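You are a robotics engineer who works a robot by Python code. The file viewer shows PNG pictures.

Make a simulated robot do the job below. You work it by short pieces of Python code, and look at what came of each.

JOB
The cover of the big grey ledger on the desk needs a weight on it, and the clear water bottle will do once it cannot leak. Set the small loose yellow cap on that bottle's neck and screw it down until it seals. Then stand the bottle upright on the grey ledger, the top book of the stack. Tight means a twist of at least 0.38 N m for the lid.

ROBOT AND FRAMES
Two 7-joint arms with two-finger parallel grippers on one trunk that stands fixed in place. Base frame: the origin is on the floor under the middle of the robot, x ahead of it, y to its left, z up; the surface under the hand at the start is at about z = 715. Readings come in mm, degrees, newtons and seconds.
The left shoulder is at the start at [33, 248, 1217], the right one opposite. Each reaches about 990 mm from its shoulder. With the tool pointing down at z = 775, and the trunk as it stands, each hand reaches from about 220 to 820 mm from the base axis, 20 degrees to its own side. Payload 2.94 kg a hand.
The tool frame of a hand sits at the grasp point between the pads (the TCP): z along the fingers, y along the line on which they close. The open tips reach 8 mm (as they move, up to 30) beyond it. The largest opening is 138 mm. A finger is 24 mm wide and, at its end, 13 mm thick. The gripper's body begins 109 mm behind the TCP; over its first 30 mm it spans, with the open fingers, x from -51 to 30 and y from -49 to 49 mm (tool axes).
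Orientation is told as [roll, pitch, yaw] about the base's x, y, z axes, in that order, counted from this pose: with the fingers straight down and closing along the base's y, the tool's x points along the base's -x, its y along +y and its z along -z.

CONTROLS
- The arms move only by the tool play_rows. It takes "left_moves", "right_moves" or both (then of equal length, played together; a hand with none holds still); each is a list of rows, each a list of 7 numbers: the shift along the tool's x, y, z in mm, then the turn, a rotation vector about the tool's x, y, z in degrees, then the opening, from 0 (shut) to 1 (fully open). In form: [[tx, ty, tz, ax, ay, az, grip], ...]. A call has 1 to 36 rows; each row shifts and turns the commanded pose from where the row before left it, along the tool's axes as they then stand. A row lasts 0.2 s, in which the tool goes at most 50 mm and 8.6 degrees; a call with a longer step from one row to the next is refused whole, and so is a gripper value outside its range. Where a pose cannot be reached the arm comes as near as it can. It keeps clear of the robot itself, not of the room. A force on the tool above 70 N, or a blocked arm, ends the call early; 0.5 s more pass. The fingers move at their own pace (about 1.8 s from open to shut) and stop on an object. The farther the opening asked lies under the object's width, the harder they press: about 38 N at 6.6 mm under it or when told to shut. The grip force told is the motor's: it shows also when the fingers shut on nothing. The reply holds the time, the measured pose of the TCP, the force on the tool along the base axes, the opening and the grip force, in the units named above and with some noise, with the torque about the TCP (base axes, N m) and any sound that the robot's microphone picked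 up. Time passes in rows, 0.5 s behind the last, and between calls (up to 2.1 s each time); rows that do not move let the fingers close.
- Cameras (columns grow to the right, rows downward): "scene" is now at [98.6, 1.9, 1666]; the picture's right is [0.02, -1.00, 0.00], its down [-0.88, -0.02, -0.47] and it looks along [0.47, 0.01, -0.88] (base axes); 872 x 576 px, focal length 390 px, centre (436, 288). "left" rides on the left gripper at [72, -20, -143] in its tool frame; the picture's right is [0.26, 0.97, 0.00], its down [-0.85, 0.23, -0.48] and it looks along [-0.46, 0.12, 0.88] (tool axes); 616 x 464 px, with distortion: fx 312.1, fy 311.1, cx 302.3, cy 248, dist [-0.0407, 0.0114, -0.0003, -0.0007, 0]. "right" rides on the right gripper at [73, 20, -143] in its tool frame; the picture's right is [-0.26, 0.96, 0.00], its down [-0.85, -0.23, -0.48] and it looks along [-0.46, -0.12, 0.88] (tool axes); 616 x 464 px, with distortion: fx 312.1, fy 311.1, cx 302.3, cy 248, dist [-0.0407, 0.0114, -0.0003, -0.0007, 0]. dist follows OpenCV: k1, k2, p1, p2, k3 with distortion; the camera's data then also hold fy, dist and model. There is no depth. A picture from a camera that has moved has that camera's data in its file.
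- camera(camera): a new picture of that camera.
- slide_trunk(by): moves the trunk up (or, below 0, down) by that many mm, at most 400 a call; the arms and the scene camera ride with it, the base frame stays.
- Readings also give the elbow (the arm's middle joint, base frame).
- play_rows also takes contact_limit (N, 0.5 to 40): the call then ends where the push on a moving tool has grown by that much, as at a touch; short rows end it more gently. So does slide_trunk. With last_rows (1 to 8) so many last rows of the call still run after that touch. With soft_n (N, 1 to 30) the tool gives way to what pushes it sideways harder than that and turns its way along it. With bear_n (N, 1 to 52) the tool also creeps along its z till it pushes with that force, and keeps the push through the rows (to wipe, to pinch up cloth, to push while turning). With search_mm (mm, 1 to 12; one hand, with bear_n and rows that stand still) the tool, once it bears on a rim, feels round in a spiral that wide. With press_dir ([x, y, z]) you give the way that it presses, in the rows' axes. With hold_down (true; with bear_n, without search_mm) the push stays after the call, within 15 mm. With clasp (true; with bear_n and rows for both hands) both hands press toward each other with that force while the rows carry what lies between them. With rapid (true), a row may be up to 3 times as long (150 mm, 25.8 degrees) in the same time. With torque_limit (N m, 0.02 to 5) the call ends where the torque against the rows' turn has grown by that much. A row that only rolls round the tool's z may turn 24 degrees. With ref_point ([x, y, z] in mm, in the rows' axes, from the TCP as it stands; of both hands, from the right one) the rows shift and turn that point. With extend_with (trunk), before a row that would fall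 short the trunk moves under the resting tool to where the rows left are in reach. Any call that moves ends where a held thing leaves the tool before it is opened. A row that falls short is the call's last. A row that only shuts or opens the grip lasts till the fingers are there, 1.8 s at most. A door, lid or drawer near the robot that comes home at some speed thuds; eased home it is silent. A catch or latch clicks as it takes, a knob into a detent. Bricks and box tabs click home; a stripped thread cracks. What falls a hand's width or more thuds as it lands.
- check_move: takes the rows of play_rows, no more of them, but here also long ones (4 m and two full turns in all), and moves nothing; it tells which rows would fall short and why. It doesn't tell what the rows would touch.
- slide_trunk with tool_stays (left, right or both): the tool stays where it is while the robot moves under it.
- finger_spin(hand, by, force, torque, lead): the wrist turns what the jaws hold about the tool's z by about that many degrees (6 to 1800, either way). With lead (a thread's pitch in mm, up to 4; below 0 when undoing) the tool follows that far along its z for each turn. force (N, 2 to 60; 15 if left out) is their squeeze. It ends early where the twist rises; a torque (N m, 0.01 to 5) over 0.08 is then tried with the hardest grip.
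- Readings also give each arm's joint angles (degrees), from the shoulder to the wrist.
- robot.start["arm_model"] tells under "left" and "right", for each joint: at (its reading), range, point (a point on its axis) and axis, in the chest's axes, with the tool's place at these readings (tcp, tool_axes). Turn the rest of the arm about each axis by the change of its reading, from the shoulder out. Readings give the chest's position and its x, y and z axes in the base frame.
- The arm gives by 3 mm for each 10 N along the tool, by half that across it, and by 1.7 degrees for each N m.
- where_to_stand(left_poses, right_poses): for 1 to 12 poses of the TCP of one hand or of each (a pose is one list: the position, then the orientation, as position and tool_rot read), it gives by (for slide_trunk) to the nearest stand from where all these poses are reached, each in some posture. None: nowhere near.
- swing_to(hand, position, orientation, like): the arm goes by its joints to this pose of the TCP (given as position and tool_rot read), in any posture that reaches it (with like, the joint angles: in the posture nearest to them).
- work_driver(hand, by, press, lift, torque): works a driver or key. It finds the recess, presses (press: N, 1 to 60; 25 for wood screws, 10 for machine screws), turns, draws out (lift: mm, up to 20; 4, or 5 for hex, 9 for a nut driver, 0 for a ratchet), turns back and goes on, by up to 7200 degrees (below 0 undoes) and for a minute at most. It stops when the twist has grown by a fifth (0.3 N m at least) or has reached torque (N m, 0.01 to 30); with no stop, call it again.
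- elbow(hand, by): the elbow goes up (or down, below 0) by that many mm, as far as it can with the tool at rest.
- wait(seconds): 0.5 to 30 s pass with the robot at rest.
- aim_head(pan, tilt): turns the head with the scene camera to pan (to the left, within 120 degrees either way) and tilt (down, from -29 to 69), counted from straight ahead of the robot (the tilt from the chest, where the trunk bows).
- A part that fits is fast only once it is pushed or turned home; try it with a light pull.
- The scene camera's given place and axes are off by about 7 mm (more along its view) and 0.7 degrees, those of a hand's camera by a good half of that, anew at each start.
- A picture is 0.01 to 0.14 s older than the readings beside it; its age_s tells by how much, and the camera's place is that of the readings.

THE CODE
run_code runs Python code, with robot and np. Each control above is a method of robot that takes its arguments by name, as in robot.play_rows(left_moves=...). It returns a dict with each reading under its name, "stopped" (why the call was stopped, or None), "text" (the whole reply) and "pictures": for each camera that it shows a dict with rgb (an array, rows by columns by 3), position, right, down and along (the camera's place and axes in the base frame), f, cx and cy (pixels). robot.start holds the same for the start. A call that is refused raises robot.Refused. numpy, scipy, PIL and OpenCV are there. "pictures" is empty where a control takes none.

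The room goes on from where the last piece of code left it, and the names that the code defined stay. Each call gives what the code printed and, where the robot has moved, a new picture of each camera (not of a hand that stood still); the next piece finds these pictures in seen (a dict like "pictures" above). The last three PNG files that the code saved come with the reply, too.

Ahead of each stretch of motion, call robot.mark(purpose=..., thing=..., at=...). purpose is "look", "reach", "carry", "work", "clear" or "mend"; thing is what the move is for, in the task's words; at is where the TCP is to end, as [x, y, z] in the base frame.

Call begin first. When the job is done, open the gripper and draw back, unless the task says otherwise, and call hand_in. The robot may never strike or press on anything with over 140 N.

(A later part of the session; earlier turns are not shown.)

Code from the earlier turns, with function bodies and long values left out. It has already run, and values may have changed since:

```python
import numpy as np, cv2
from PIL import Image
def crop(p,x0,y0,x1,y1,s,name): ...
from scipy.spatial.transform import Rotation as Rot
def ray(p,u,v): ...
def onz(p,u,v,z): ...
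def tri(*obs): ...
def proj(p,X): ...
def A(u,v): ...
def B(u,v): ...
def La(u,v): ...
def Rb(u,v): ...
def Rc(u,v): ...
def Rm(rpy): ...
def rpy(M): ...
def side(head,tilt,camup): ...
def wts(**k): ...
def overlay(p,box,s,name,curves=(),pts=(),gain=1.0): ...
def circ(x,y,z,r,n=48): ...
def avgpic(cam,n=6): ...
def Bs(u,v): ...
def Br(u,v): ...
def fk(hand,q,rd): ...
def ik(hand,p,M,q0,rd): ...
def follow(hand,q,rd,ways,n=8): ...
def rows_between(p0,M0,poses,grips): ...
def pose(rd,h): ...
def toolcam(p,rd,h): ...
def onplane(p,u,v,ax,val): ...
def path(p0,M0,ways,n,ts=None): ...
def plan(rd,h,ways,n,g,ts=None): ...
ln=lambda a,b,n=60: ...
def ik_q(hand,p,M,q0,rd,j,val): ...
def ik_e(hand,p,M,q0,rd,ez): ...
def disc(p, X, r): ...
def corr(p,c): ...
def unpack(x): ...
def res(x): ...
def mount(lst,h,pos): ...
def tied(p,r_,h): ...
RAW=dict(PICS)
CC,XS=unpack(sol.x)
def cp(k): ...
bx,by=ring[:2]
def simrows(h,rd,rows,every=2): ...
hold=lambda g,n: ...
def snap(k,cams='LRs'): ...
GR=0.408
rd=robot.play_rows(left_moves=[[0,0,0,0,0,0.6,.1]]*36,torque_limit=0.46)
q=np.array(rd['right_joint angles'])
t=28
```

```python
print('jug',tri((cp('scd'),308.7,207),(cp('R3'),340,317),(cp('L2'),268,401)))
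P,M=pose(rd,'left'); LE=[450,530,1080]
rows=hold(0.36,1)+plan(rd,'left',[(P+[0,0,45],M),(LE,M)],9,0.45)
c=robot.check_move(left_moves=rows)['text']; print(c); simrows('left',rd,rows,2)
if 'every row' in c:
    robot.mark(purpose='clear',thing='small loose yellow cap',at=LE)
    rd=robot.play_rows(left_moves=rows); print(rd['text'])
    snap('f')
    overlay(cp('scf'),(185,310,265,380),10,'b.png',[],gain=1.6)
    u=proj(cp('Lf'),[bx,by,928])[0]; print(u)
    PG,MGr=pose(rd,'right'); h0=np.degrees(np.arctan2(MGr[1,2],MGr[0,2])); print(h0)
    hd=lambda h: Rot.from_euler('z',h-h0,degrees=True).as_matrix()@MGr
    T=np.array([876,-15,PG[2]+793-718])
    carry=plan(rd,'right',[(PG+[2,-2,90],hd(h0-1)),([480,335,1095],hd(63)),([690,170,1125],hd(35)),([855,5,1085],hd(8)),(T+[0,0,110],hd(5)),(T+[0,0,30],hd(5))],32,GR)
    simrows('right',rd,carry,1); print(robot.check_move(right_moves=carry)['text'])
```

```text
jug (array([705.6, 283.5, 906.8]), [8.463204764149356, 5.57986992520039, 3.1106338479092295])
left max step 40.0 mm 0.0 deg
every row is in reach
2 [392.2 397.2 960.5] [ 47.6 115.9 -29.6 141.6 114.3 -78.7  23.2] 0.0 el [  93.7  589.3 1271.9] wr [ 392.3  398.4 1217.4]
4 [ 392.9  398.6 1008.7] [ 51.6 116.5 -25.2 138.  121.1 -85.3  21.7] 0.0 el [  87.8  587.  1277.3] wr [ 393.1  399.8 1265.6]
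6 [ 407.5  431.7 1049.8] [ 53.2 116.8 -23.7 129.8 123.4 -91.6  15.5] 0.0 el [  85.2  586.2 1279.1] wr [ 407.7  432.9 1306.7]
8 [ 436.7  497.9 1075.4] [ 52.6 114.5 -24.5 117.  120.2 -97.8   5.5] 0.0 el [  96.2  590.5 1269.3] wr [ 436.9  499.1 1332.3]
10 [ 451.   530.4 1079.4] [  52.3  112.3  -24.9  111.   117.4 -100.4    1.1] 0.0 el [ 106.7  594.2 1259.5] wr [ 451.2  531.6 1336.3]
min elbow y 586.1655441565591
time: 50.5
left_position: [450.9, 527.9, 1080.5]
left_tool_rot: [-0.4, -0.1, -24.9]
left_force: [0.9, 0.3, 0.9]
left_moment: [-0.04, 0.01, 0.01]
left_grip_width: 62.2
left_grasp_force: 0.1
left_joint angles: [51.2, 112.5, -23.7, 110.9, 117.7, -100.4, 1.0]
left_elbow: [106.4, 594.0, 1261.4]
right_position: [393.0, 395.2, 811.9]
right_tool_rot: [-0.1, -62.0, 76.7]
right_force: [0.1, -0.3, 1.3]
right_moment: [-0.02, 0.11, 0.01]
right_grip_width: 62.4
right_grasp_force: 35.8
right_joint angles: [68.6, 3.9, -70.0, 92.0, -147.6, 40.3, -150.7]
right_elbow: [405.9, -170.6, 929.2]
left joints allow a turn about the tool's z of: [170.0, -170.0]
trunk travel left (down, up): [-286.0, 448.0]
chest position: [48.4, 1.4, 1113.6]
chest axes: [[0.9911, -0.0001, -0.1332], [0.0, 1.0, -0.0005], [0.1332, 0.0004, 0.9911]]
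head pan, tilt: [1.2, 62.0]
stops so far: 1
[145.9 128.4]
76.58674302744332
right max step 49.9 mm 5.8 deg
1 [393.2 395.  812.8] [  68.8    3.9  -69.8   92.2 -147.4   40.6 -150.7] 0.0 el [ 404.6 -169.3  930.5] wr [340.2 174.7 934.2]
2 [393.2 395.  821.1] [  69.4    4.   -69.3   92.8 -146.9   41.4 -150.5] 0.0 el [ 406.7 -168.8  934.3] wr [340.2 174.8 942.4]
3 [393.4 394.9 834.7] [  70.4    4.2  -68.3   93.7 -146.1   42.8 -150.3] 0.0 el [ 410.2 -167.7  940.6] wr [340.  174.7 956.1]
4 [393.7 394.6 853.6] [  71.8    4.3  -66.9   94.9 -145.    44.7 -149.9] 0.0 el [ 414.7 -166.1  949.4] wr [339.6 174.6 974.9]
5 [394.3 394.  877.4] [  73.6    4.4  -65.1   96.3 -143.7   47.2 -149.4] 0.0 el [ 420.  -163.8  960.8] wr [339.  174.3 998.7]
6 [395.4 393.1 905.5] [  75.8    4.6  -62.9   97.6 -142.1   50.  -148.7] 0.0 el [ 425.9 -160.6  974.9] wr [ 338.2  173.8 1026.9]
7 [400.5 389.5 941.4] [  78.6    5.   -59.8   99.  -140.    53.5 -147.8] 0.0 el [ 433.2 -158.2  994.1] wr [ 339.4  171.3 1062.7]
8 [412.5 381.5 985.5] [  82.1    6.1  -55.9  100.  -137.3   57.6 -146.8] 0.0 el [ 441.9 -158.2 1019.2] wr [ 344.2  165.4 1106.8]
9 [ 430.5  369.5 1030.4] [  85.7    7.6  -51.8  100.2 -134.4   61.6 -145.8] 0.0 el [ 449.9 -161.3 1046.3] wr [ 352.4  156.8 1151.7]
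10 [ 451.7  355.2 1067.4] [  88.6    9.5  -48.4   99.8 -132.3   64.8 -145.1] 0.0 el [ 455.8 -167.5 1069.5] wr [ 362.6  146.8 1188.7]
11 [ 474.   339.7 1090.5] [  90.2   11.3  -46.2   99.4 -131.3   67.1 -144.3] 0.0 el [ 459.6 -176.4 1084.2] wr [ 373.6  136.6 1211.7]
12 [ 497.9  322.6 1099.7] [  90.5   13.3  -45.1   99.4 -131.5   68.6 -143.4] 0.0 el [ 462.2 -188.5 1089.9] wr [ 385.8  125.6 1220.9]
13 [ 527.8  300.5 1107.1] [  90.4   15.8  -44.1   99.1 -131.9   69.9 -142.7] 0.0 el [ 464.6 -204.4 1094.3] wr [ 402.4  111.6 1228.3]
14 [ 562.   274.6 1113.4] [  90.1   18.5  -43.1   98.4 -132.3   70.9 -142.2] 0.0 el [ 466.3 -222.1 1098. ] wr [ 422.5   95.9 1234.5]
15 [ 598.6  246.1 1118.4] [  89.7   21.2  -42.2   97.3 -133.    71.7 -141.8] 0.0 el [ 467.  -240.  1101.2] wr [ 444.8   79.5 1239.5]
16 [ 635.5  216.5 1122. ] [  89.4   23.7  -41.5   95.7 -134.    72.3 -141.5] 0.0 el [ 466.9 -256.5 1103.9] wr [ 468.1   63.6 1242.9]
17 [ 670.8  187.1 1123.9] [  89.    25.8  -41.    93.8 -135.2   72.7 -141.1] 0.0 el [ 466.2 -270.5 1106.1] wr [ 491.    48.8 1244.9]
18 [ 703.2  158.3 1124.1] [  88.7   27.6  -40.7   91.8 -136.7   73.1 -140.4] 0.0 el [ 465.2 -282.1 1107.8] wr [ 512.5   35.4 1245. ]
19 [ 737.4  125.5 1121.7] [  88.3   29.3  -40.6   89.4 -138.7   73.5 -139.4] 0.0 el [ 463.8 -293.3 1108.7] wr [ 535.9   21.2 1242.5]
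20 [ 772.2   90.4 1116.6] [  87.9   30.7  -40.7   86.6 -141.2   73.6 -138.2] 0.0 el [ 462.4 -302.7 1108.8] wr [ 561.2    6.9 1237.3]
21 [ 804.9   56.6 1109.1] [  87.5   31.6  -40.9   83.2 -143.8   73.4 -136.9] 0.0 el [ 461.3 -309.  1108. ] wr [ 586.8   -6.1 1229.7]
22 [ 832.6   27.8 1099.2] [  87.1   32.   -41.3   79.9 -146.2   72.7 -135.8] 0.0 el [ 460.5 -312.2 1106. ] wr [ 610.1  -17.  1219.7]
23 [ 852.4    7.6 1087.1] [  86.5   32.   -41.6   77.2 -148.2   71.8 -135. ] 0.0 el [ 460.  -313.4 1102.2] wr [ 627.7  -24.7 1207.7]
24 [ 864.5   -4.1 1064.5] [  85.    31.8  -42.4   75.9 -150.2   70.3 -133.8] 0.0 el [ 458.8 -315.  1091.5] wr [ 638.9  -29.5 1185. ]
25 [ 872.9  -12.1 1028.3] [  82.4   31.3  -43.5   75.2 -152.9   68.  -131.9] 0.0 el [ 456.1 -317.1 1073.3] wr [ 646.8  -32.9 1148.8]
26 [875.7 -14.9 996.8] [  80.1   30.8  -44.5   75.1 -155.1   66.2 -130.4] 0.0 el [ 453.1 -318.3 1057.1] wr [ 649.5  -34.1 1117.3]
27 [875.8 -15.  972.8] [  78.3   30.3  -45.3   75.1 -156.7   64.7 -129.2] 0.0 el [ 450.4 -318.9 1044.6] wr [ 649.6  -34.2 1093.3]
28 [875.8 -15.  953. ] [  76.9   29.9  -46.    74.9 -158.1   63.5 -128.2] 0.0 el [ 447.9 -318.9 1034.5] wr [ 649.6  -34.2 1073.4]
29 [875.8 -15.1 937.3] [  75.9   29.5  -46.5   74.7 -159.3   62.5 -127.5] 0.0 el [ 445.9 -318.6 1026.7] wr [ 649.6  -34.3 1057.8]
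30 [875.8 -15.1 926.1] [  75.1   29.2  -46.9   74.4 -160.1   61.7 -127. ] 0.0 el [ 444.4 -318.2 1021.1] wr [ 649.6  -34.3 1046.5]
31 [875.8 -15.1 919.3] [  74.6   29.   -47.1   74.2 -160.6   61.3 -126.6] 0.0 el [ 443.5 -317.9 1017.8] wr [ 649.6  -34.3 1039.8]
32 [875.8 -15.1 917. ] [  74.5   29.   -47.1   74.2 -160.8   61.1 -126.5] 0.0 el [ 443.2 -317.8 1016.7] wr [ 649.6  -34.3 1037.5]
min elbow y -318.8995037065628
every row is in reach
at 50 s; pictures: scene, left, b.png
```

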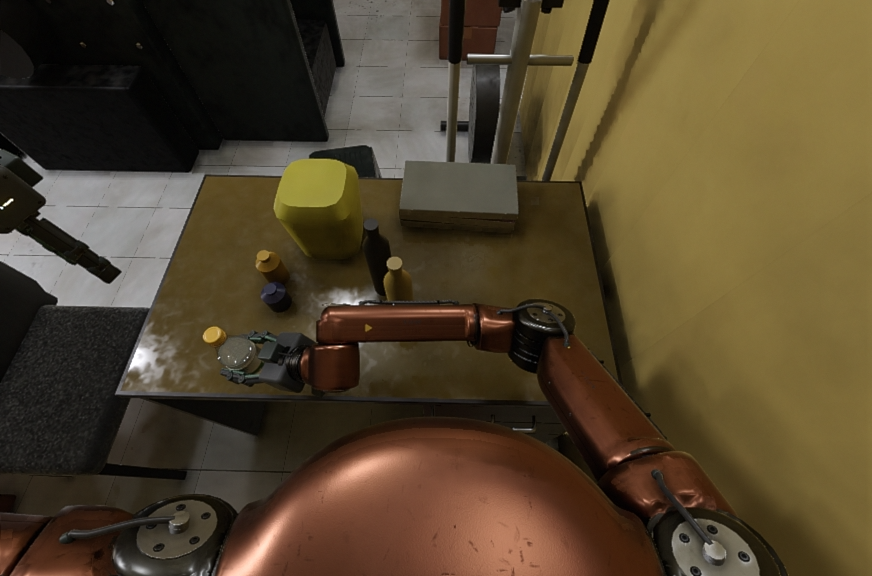

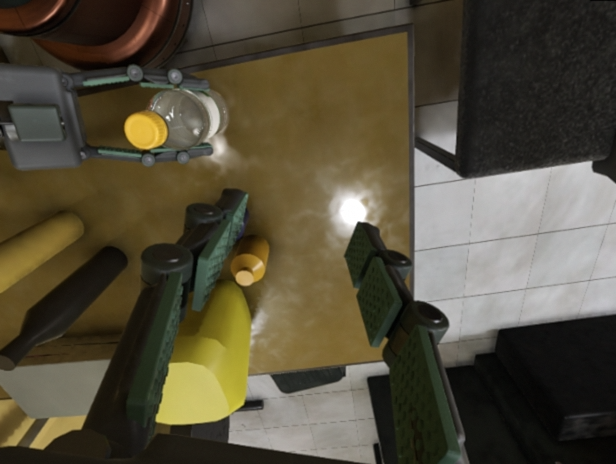

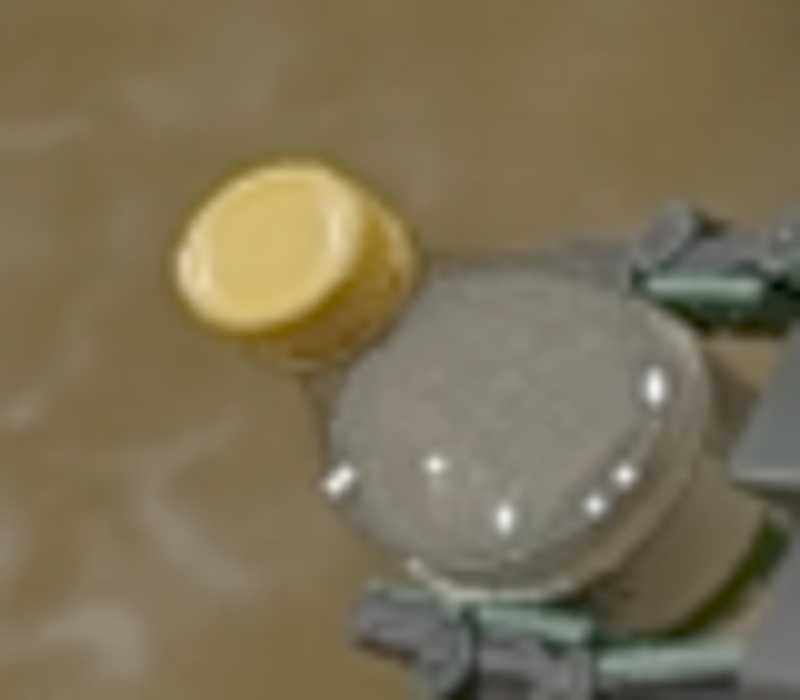

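```python
carry=plan(rd,'right',[(PG+[2,-2,90],hd(h0-1)),([480,335,1095],hd(63)),([690,170,1125],hd(35)),([855,5,1085],hd(8)),(T+[0,0,110],hd(5)),(T+[0,0,28],hd(5))],35,GR)
robot.mark(purpose='carry',thing='clear water bottle',at=[float(v) for v in T])
rd=robot.play_rows(right_moves=carry); print(rd['text'])
snap('g','Rs')
overlay(cp('scg'),(370,100,560,260),6,'b.png',[],gain=1.6)
```

```text
right max step 45.5 mm 5.3 deg
time: 57.9
left_position: [451.0, 528.5, 1081.1]
left_tool_rot: [-0.2, -0.1, -24.8]
left_force: [-0.5, 0.3, 0.6]
left_moment: [0.0, 0.03, -0.04]
left_grip_width: 62.2
left_grasp_force: 0.1
left_joint angles: [51.1, 112.4, -23.7, 111.1, 117.3, -100.3, 1.1]
left_elbow: [106.4, 594.0, 1261.4]
right_position: [876.6, -13.2, 916.5]
right_tool_rot: [-0.4, -62.0, 5.6]
right_force: [0.1, 0.0, -4.8]
right_moment: [-0.02, 0.0, 0.01]
right_grip_width: 62.4
right_grasp_force: 36.7
right_joint angles: [76.3, 30.2, -51.1, 73.8, -159.1, 59.8, -123.7]
right_elbow: [444.9, -320.6, 1031.0]
right joints allow a turn about the tool's z of: [300.0, -120.0]
trunk travel left (down, up): [-286.0, 448.0]
chest position: [48.6, 0.4, 1115.2]
chest axes: [[0.9911, 0.0, -0.133], [0.0, 1.0, -0.0003], [0.133, 0.0003, 0.9911]]
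head pan, tilt: [1.2, 62.0]
stops so far: 1
at 58 s; pictures: scene, right, b.png
```

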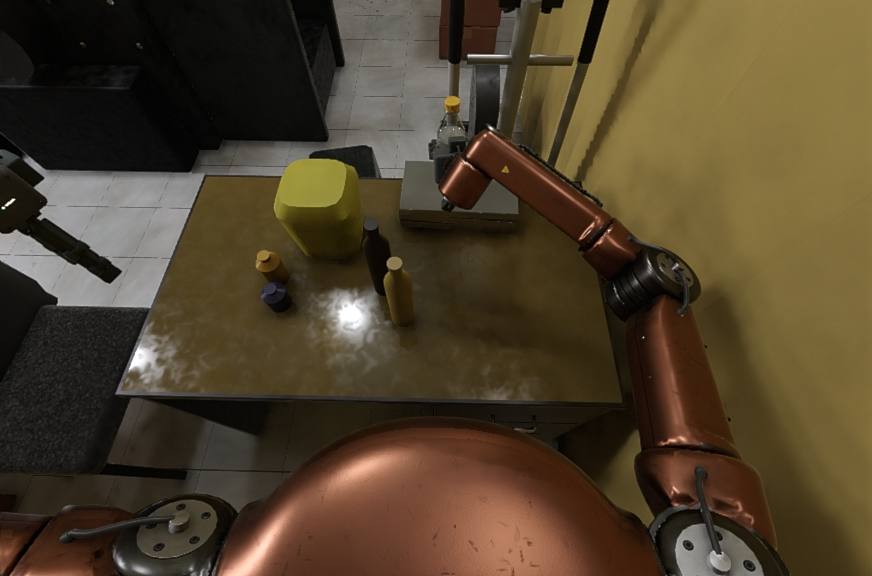

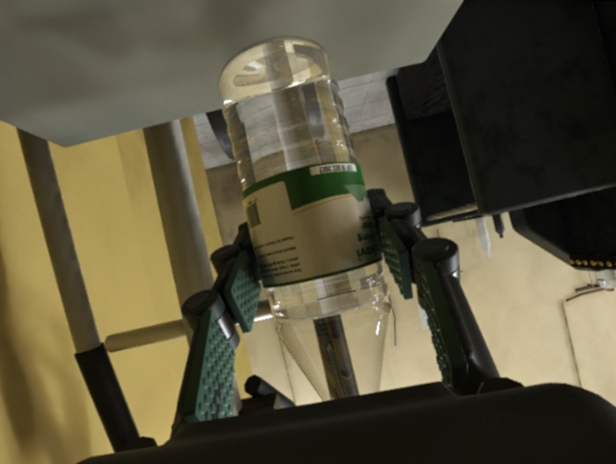

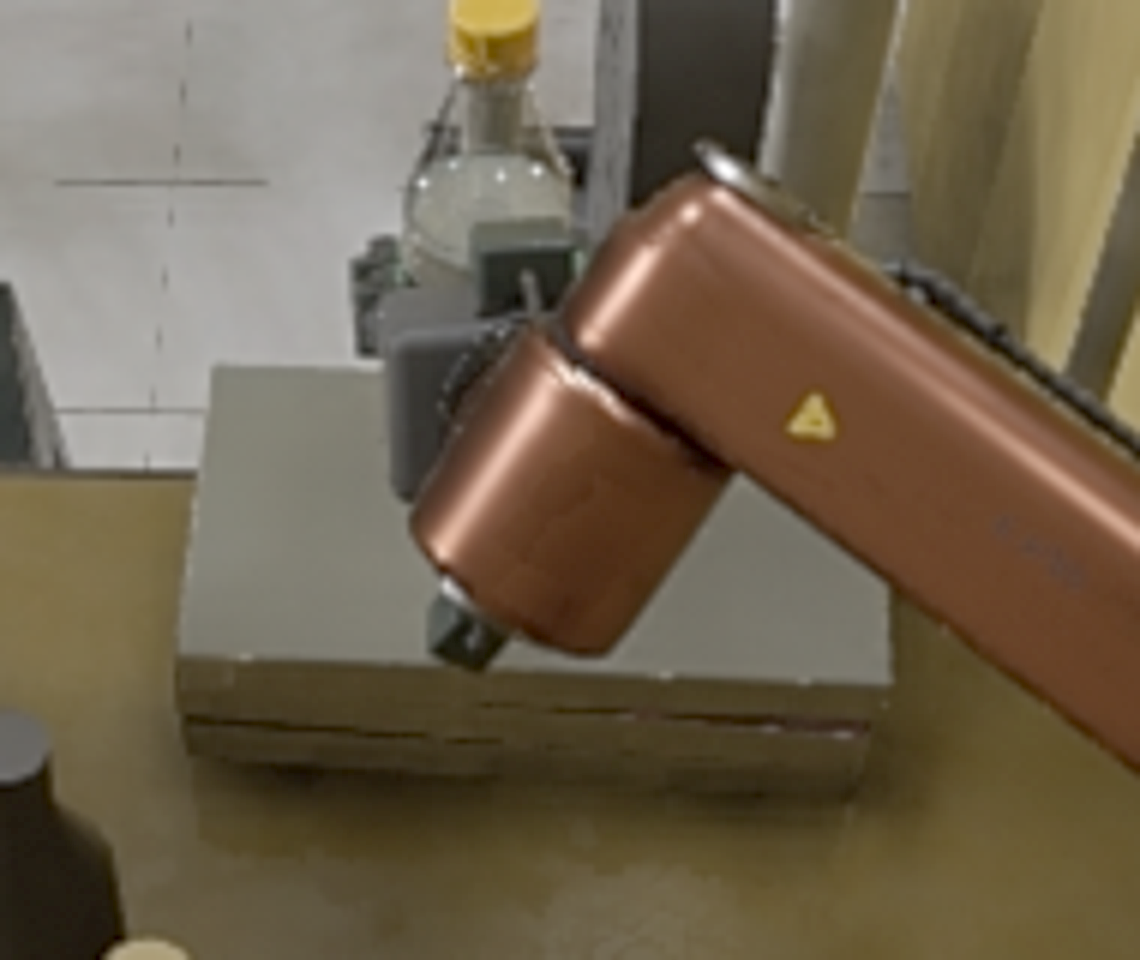

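```python
P,M=pose(rd,'right')
print('FR corner',tri((cp('Rg'),66,147),(cp('scg'),515.3,164.8),(cp('R3'),6,291)))
rows=[[*map(float,M.T@np.array([0,0,-d])),0,0,0,GR] for d in [5,5,5,4,3]+[1.6]*12]
robot.mark(purpose='carry',thing='clear water bottle',at=[float(P[0]),float(P[1]),887])
rd=robot.play_rows(right_moves=rows,contact_limit=5); print(rd['text'])
```

```text
FR corner (array([ 952.6, -195.2,  792.2]), [1.250796432237041, 0.7184908853605594, 1.3082810146325554])
time: 60.8
left_position: [450.7, 528.5, 1081.1]
left_tool_rot: [-0.2, -0.1, -24.8]
left_force: [-0.1, 0.2, -0.4]
left_moment: [-0.04, 0.01, -0.06]
left_grip_width: 62.2
left_grasp_force: 0.0
left_joint angles: [51.2, 112.4, -23.6, 111.0, 117.4, -100.4, 1.1]
left_elbow: [104.6, 591.5, 1261.7]
right_position: [875.9, -13.6, 889.6]
right_tool_rot: [-0.4, -62.3, 5.5]
right_force: [1.7, 1.0, -1.5]
right_moment: [0.04, -0.06, 0.0]
right_grip_width: 62.4
right_grasp_force: 36.4
right_joint angles: [76.5, 30.3, -55.0, 72.7, -159.9, 57.4, -119.9]
right_elbow: [444.9, -320.3, 1032.3]
right joints allow a turn about the tool's z of: [300.0, -120.0]
trunk travel left (down, up): [-286.0, 448.0]
chest position: [48.3, 0.6, 1115.1]
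chest axes: [[0.9911, 0.0, -0.1335], [0.0, 1.0, -0.0003], [0.1335, 0.0003, 0.9911]]
head pan, tilt: [1.2, 62.0]
stops so far: 1
stopped in row 12 (right hand): the force on the tool changed by as much as was asked; the commanded pose now lies on the row's line, as far along as the tool got
at 61 s; pictures: scene, right
```

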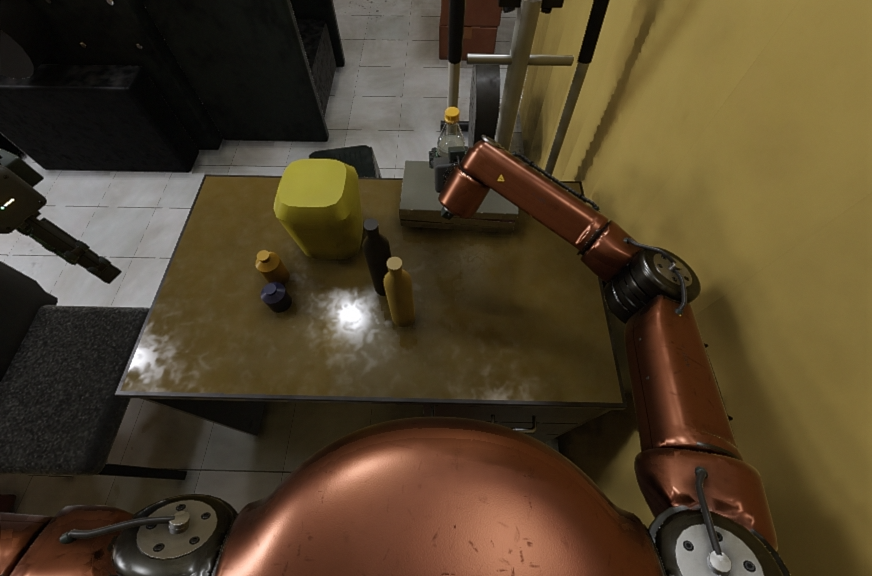

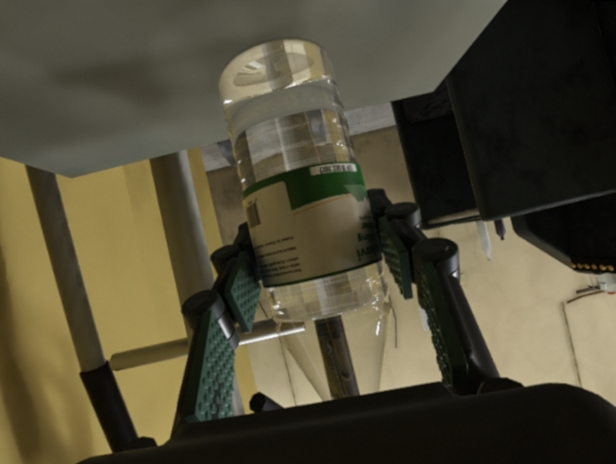

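```python
P,M=pose(rd,'right')
hz=lambda a: Rot.from_euler('z',a,degrees=True).as_matrix()@M
RE=[765,35,1060]
ret=hold(0.62,1)+plan(rd,'right',[(P-62*M[:,2]+[0,3,25],hz(-5)),(RE,hz(-7))],9,0.85)
simrows('right',rd,ret,1); print(robot.check_move(right_moves=ret)['text'])
```

```text
right max step 33.3 mm 2.1 deg
1 [876.5 -15.6 891. ] [  76.5   30.3  -55.    72.7 -159.9   57.4 -119.9] 0.0 el [ 445.8 -321.1 1029.4] wr [ 649.7  -35.8 1010.3]
2 [870.5 -16.  895.7] [  76.5   30.7  -54.9   74.5 -160.2   59.3 -119.1] 0.0 el [ 445.6 -323.6 1030.6] wr [ 643.5  -33.8 1015.1]
3 [853.1 -17.  910.5] [  76.8   31.7  -54.6   79.2 -160.8   64.7 -116.9] 0.0 el [ 445.4 -329.2 1034.9] wr [ 625.8  -27.8 1029.8]
4 [830.2 -17.4 933.8] [  77.7   32.9  -54.    84.9 -160.7   71.7 -114.8] 0.0 el [ 446.3 -334.4 1043.5] wr [ 602.6  -19.9 1053.2]
5 [812.2 -16.4 958.8] [  79.1   33.8  -53.2   88.9 -159.6   76.7 -114. ] 0.0 el [ 447.8 -337.6 1054.5] wr [ 584.6  -15.  1078.1]
6 [796.1  -9.3 985. ] [  81.    33.8  -52.4   91.6 -158.3   81.3 -113.6] 0.0 el [ 451.1 -334.  1067.2] wr [ 568.5   -5.2 1104.3]
7 [ 782.     3.2 1012.4] [  83.6   32.9  -51.5   92.9 -157.1   85.5 -113.4] 0.0 el [ 455.7 -323.7 1081.6] wr [ 554.5    9.3 1131.8]
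8 [ 771.6   18.6 1039.1] [  86.3   31.5  -50.7   92.8 -155.9   88.8 -113.6] 0.0 el [ 460.3 -309.2 1096.6] wr [ 544.1   25.8 1158.4]
9 [ 766.8   29.1 1055.7] [  88.2   30.3  -50.1   92.1 -155.3   90.5 -113.8] 0.0 el [ 462.9 -298.7 1106.4] wr [ 539.3   36.6 1175. ]
10 [ 765.4   32.8 1061.3] [  88.8   29.9  -49.9   91.7 -155.    90.9 -114. ] 0.0 el [ 463.6 -295.  1109.8] wr [ 537.9   40.4 1180.7]
min elbow y -337.61176461362317
every row is in reach
at 61 s; pictures: scene
```

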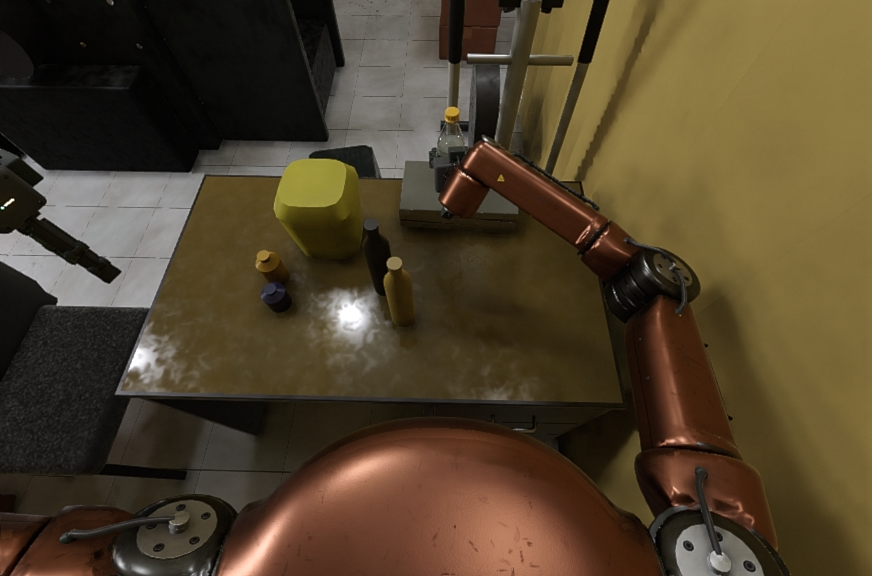

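```python
robot.mark(purpose='clear',thing='clear water bottle',at=RE)
rd=robot.play_rows(right_moves=ret); print(rd['text'])
snap('h')
overlay(cp('sch'),(370,60,560,260),5,'b.png',[],gain=1.6)
u=proj(cp('Rh'),[878,-14,1005])[0]; print(u)
overlay(cp('Rh'),(int(u[0])-50,int(u[1])-60,int(u[0])+50,int(u[1])+35),8,'a.png',[],gain=1.5)
for n in ('blue','orange','yb','bk'): print(n,disc(cp('sch'),XS[n],14)[1][:2]-XS[n][:2])
```

```text
time: 64.1
left_position: [450.6, 528.6, 1081.3]
left_tool_rot: [-0.1, -0.1, -24.8]
left_force: [0.4, 0.5, -0.2]
left_moment: [0.0, -0.01, 0.0]
left_grip_width: 62.2
left_grasp_force: 0.1
left_joint angles: [51.1, 112.4, -23.7, 111.1, 117.4, -100.3, 1.1]
left_elbow: [105.6, 593.6, 1259.4]
right_position: [766.3, 34.1, 1061.1]
right_tool_rot: [-0.6, -62.4, -1.2]
right_force: [0.3, -0.1, -1.0]
right_moment: [-0.04, 0.0, 0.0]
right_grip_width: 116.8
right_grasp_force: 0.0
right_joint angles: [93.9, 32.5, -57.6, 90.8, -149.8, 87.7, -108.4]
right_elbow: [460.9, -300.4, 1147.8]
right joints allow a turn about the tool's z of: [290.0, -100.0]
trunk travel left (down, up): [-286.0, 448.0]
chest position: [48.1, -0.2, 1115.2]
chest axes: [[0.9911, 0.0, -0.1328], [0.0, 1.0, -0.0004], [0.1328, 0.0003, 0.9911]]
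head pan, tilt: [1.2, 62.0]
stops so far: 1
[265.  192.1]
blue [0.4 0.1]
orange [-0.3 -0. ]
yb [-0.4 -0.1]
bk [-1.1 -0.1]
at 64 s; pictures: scene, right, b.png, a.png
```

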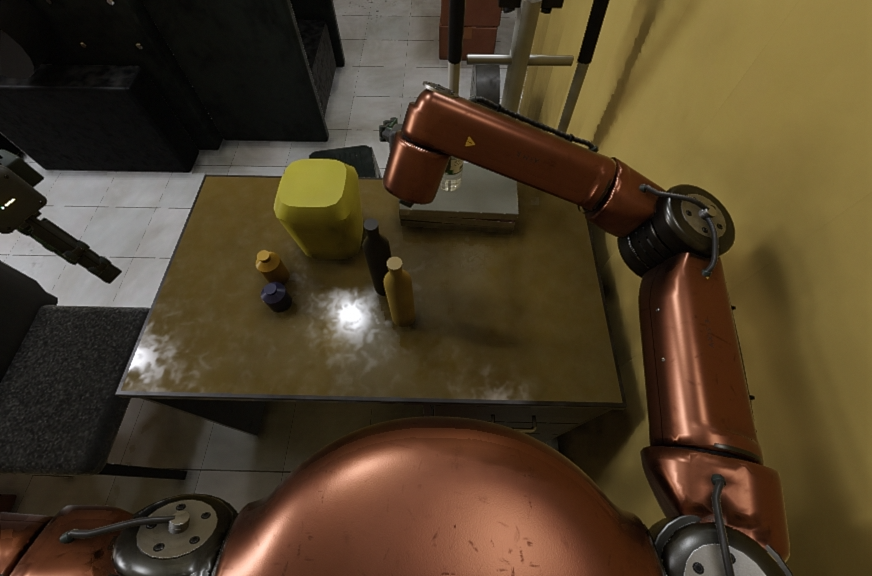

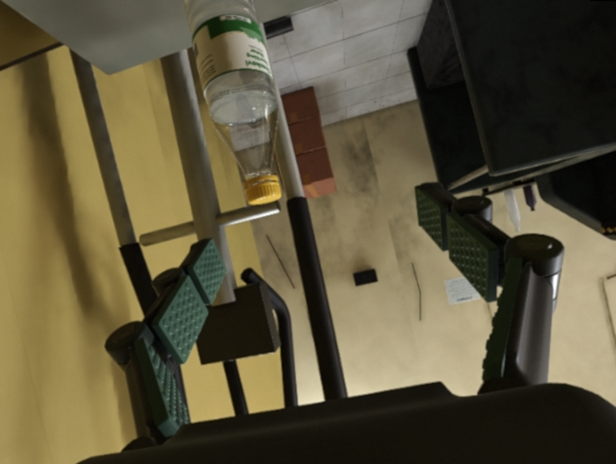

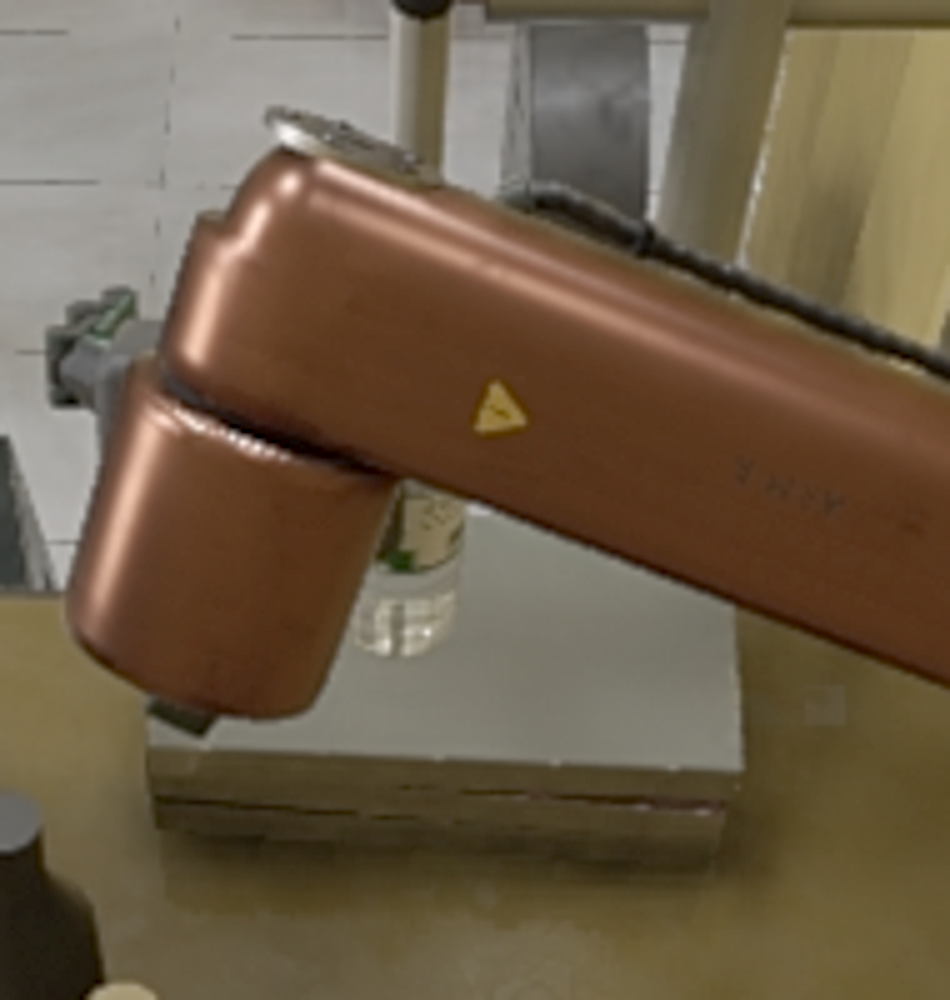

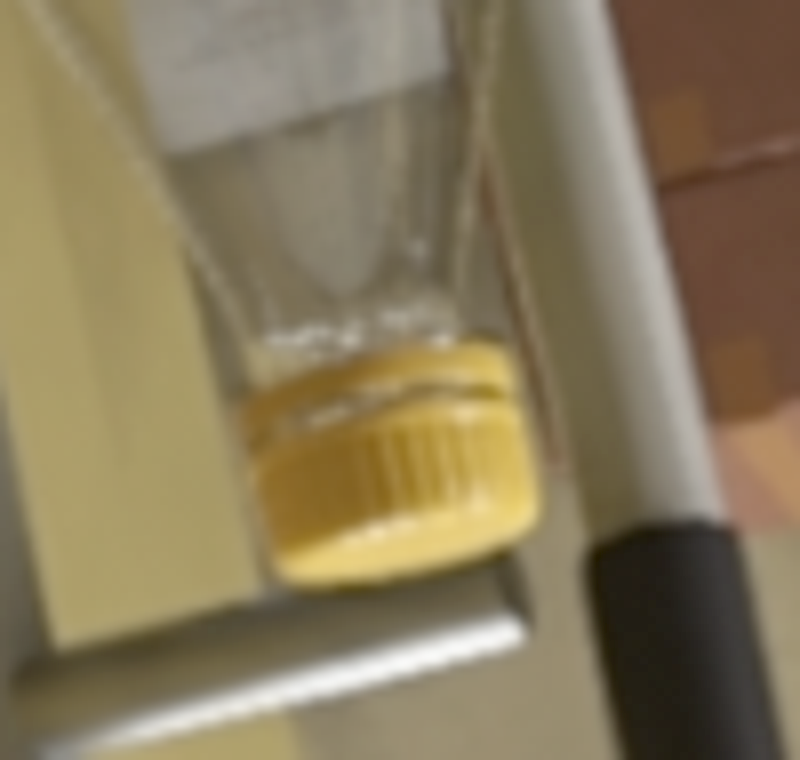

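```python
def rect(p,c,name,half=26,s=12,gain=1.3):
    c=np.array(c,float); d=c-p['position']; d[2]=0; d/=np.linalg.norm(d); e=np.array([d[1],-d[0],0])
    g=np.arange(-half,half,1/s); U,V=np.meshgrid(g,-g); X=c+U[...,None]*e+V[...,None]*np.array([0,0,1.])
    uv=proj(p,X.reshape(-1,3)).reshape(len(g),len(g),2).astype(np.float32)
    im=cv2.remap(np.asarray(p['rgb'],np.float32),uv[...,0],uv[...,1],cv2.INTER_CUBIC).clip(0,255); im=np.ascontiguousarray((255*(im/255)**(1/gain)).astype(np.uint8))
    for k in range(-25,26,5):
        y=int((half-k)*s); cv2.line(im,(0,y),(90,y),(255,0,0),1); cv2.line(im,(im.shape[1]-90,y),(im.shape[1],y),(255,0,0),1); cv2.putText(im,str(k),(2,y-2),0,.45,(255,0,0))
    return im
ct,e=tri((cp('Rh'),215+408/8-.5,132+550/8-.5),(cp('Lh'),*proj(cp('Lh'),[878,-14,1012])[0])); print(ct,e)
a=rect(cp('R7'),[bx,by,921],''); b=rect(cp('Rh'),[878,ct[1],921+78],''); c=rect(cp('R3'),[bx,by,921],'')
Image.fromarray(np.hstack([a,b,c])).save('a.png')
u=proj(cp('Lf'),[bx,by,928])[0].astype(int)
X,e=tri((cp('scf'),185+268/10-.5,310+247/10-.5),(cp('Lf'),*disc(cp('Lf'),[bx,by,935],15.5)[0])); print('cap top',X,e)
overlay(cp('Lf'),(u[0]-40,u[1]-35,u[0]+45,u[1]+35),11,'b.png',[circ(X[0],X[1],X[2],15.6),circ(X[0],X[1],X[2]-12.5,16)],gain=1.2)
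```

```text
[ 879.4  -15.6 1011.8] [0.39241162678856745, 0.39241162678853275]
cap top [393.  394.8 935.2] [0.5526148728725264, 0.5526148728724797]
at 64 s; pictures: a.png, b.png
```

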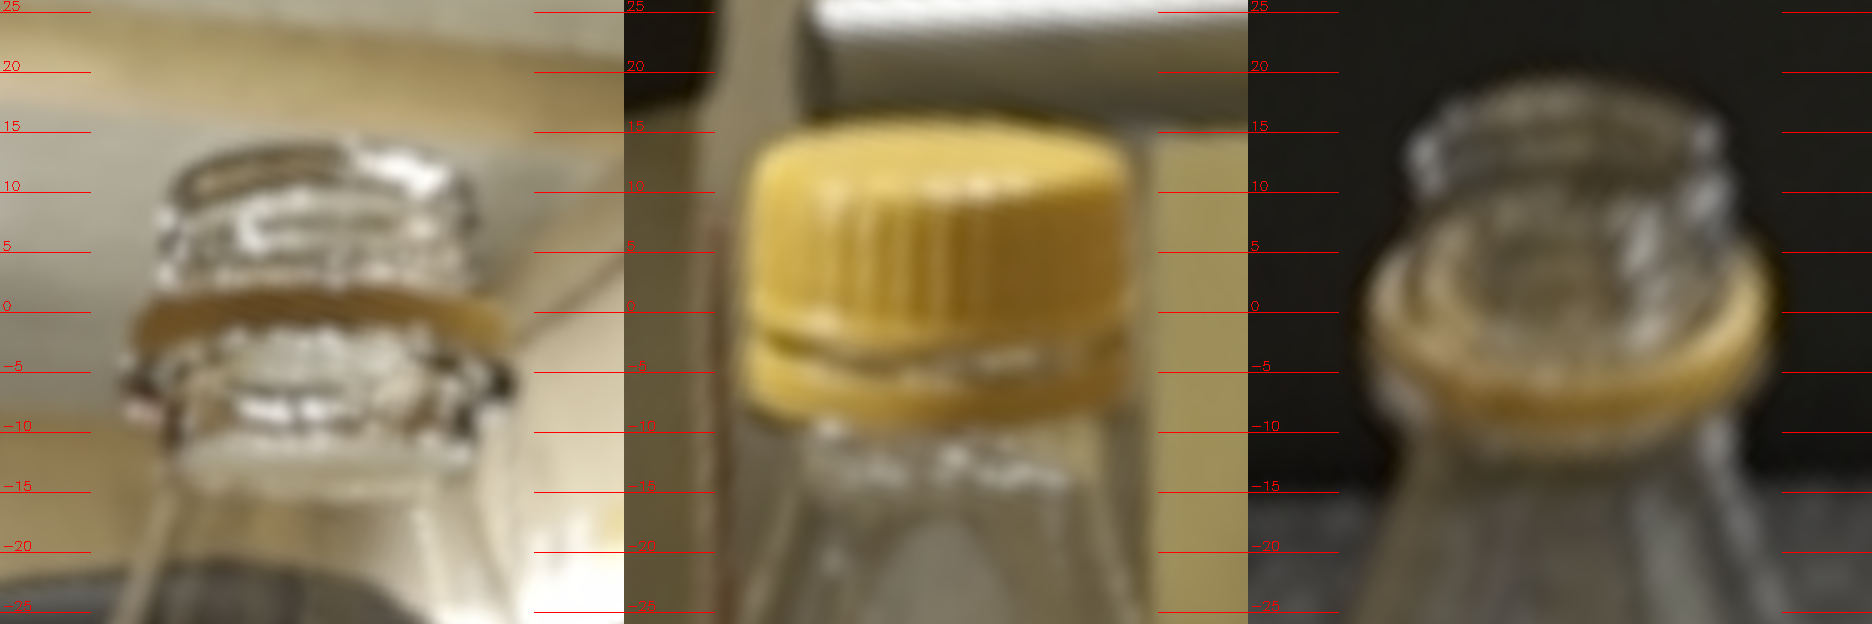

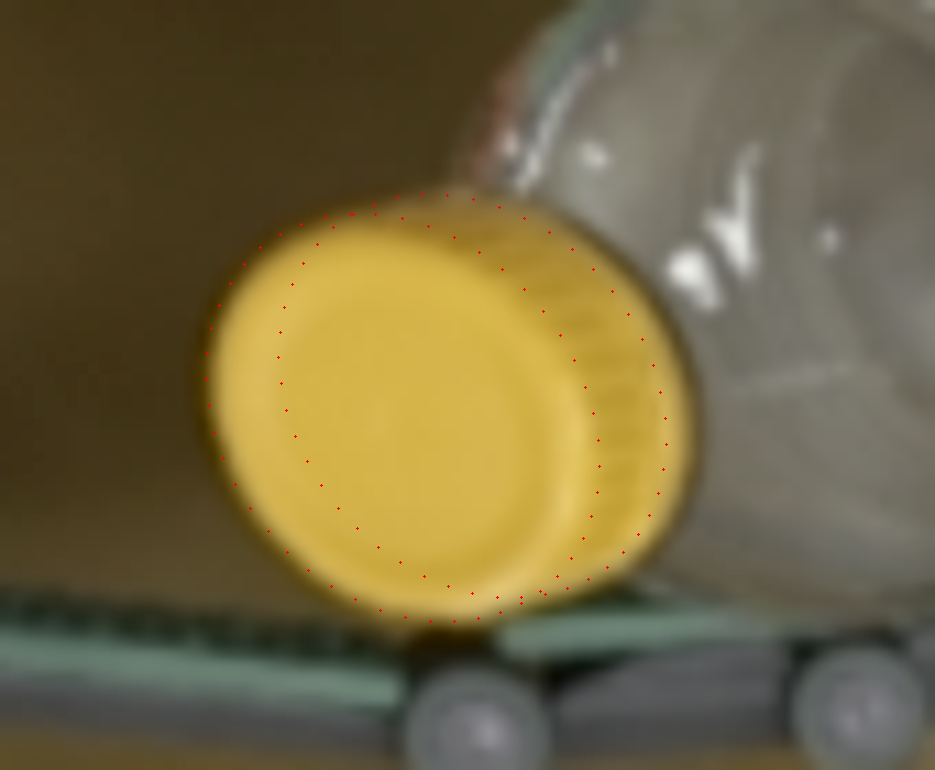

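Request:
hand_in()

```text
Handed in.
```

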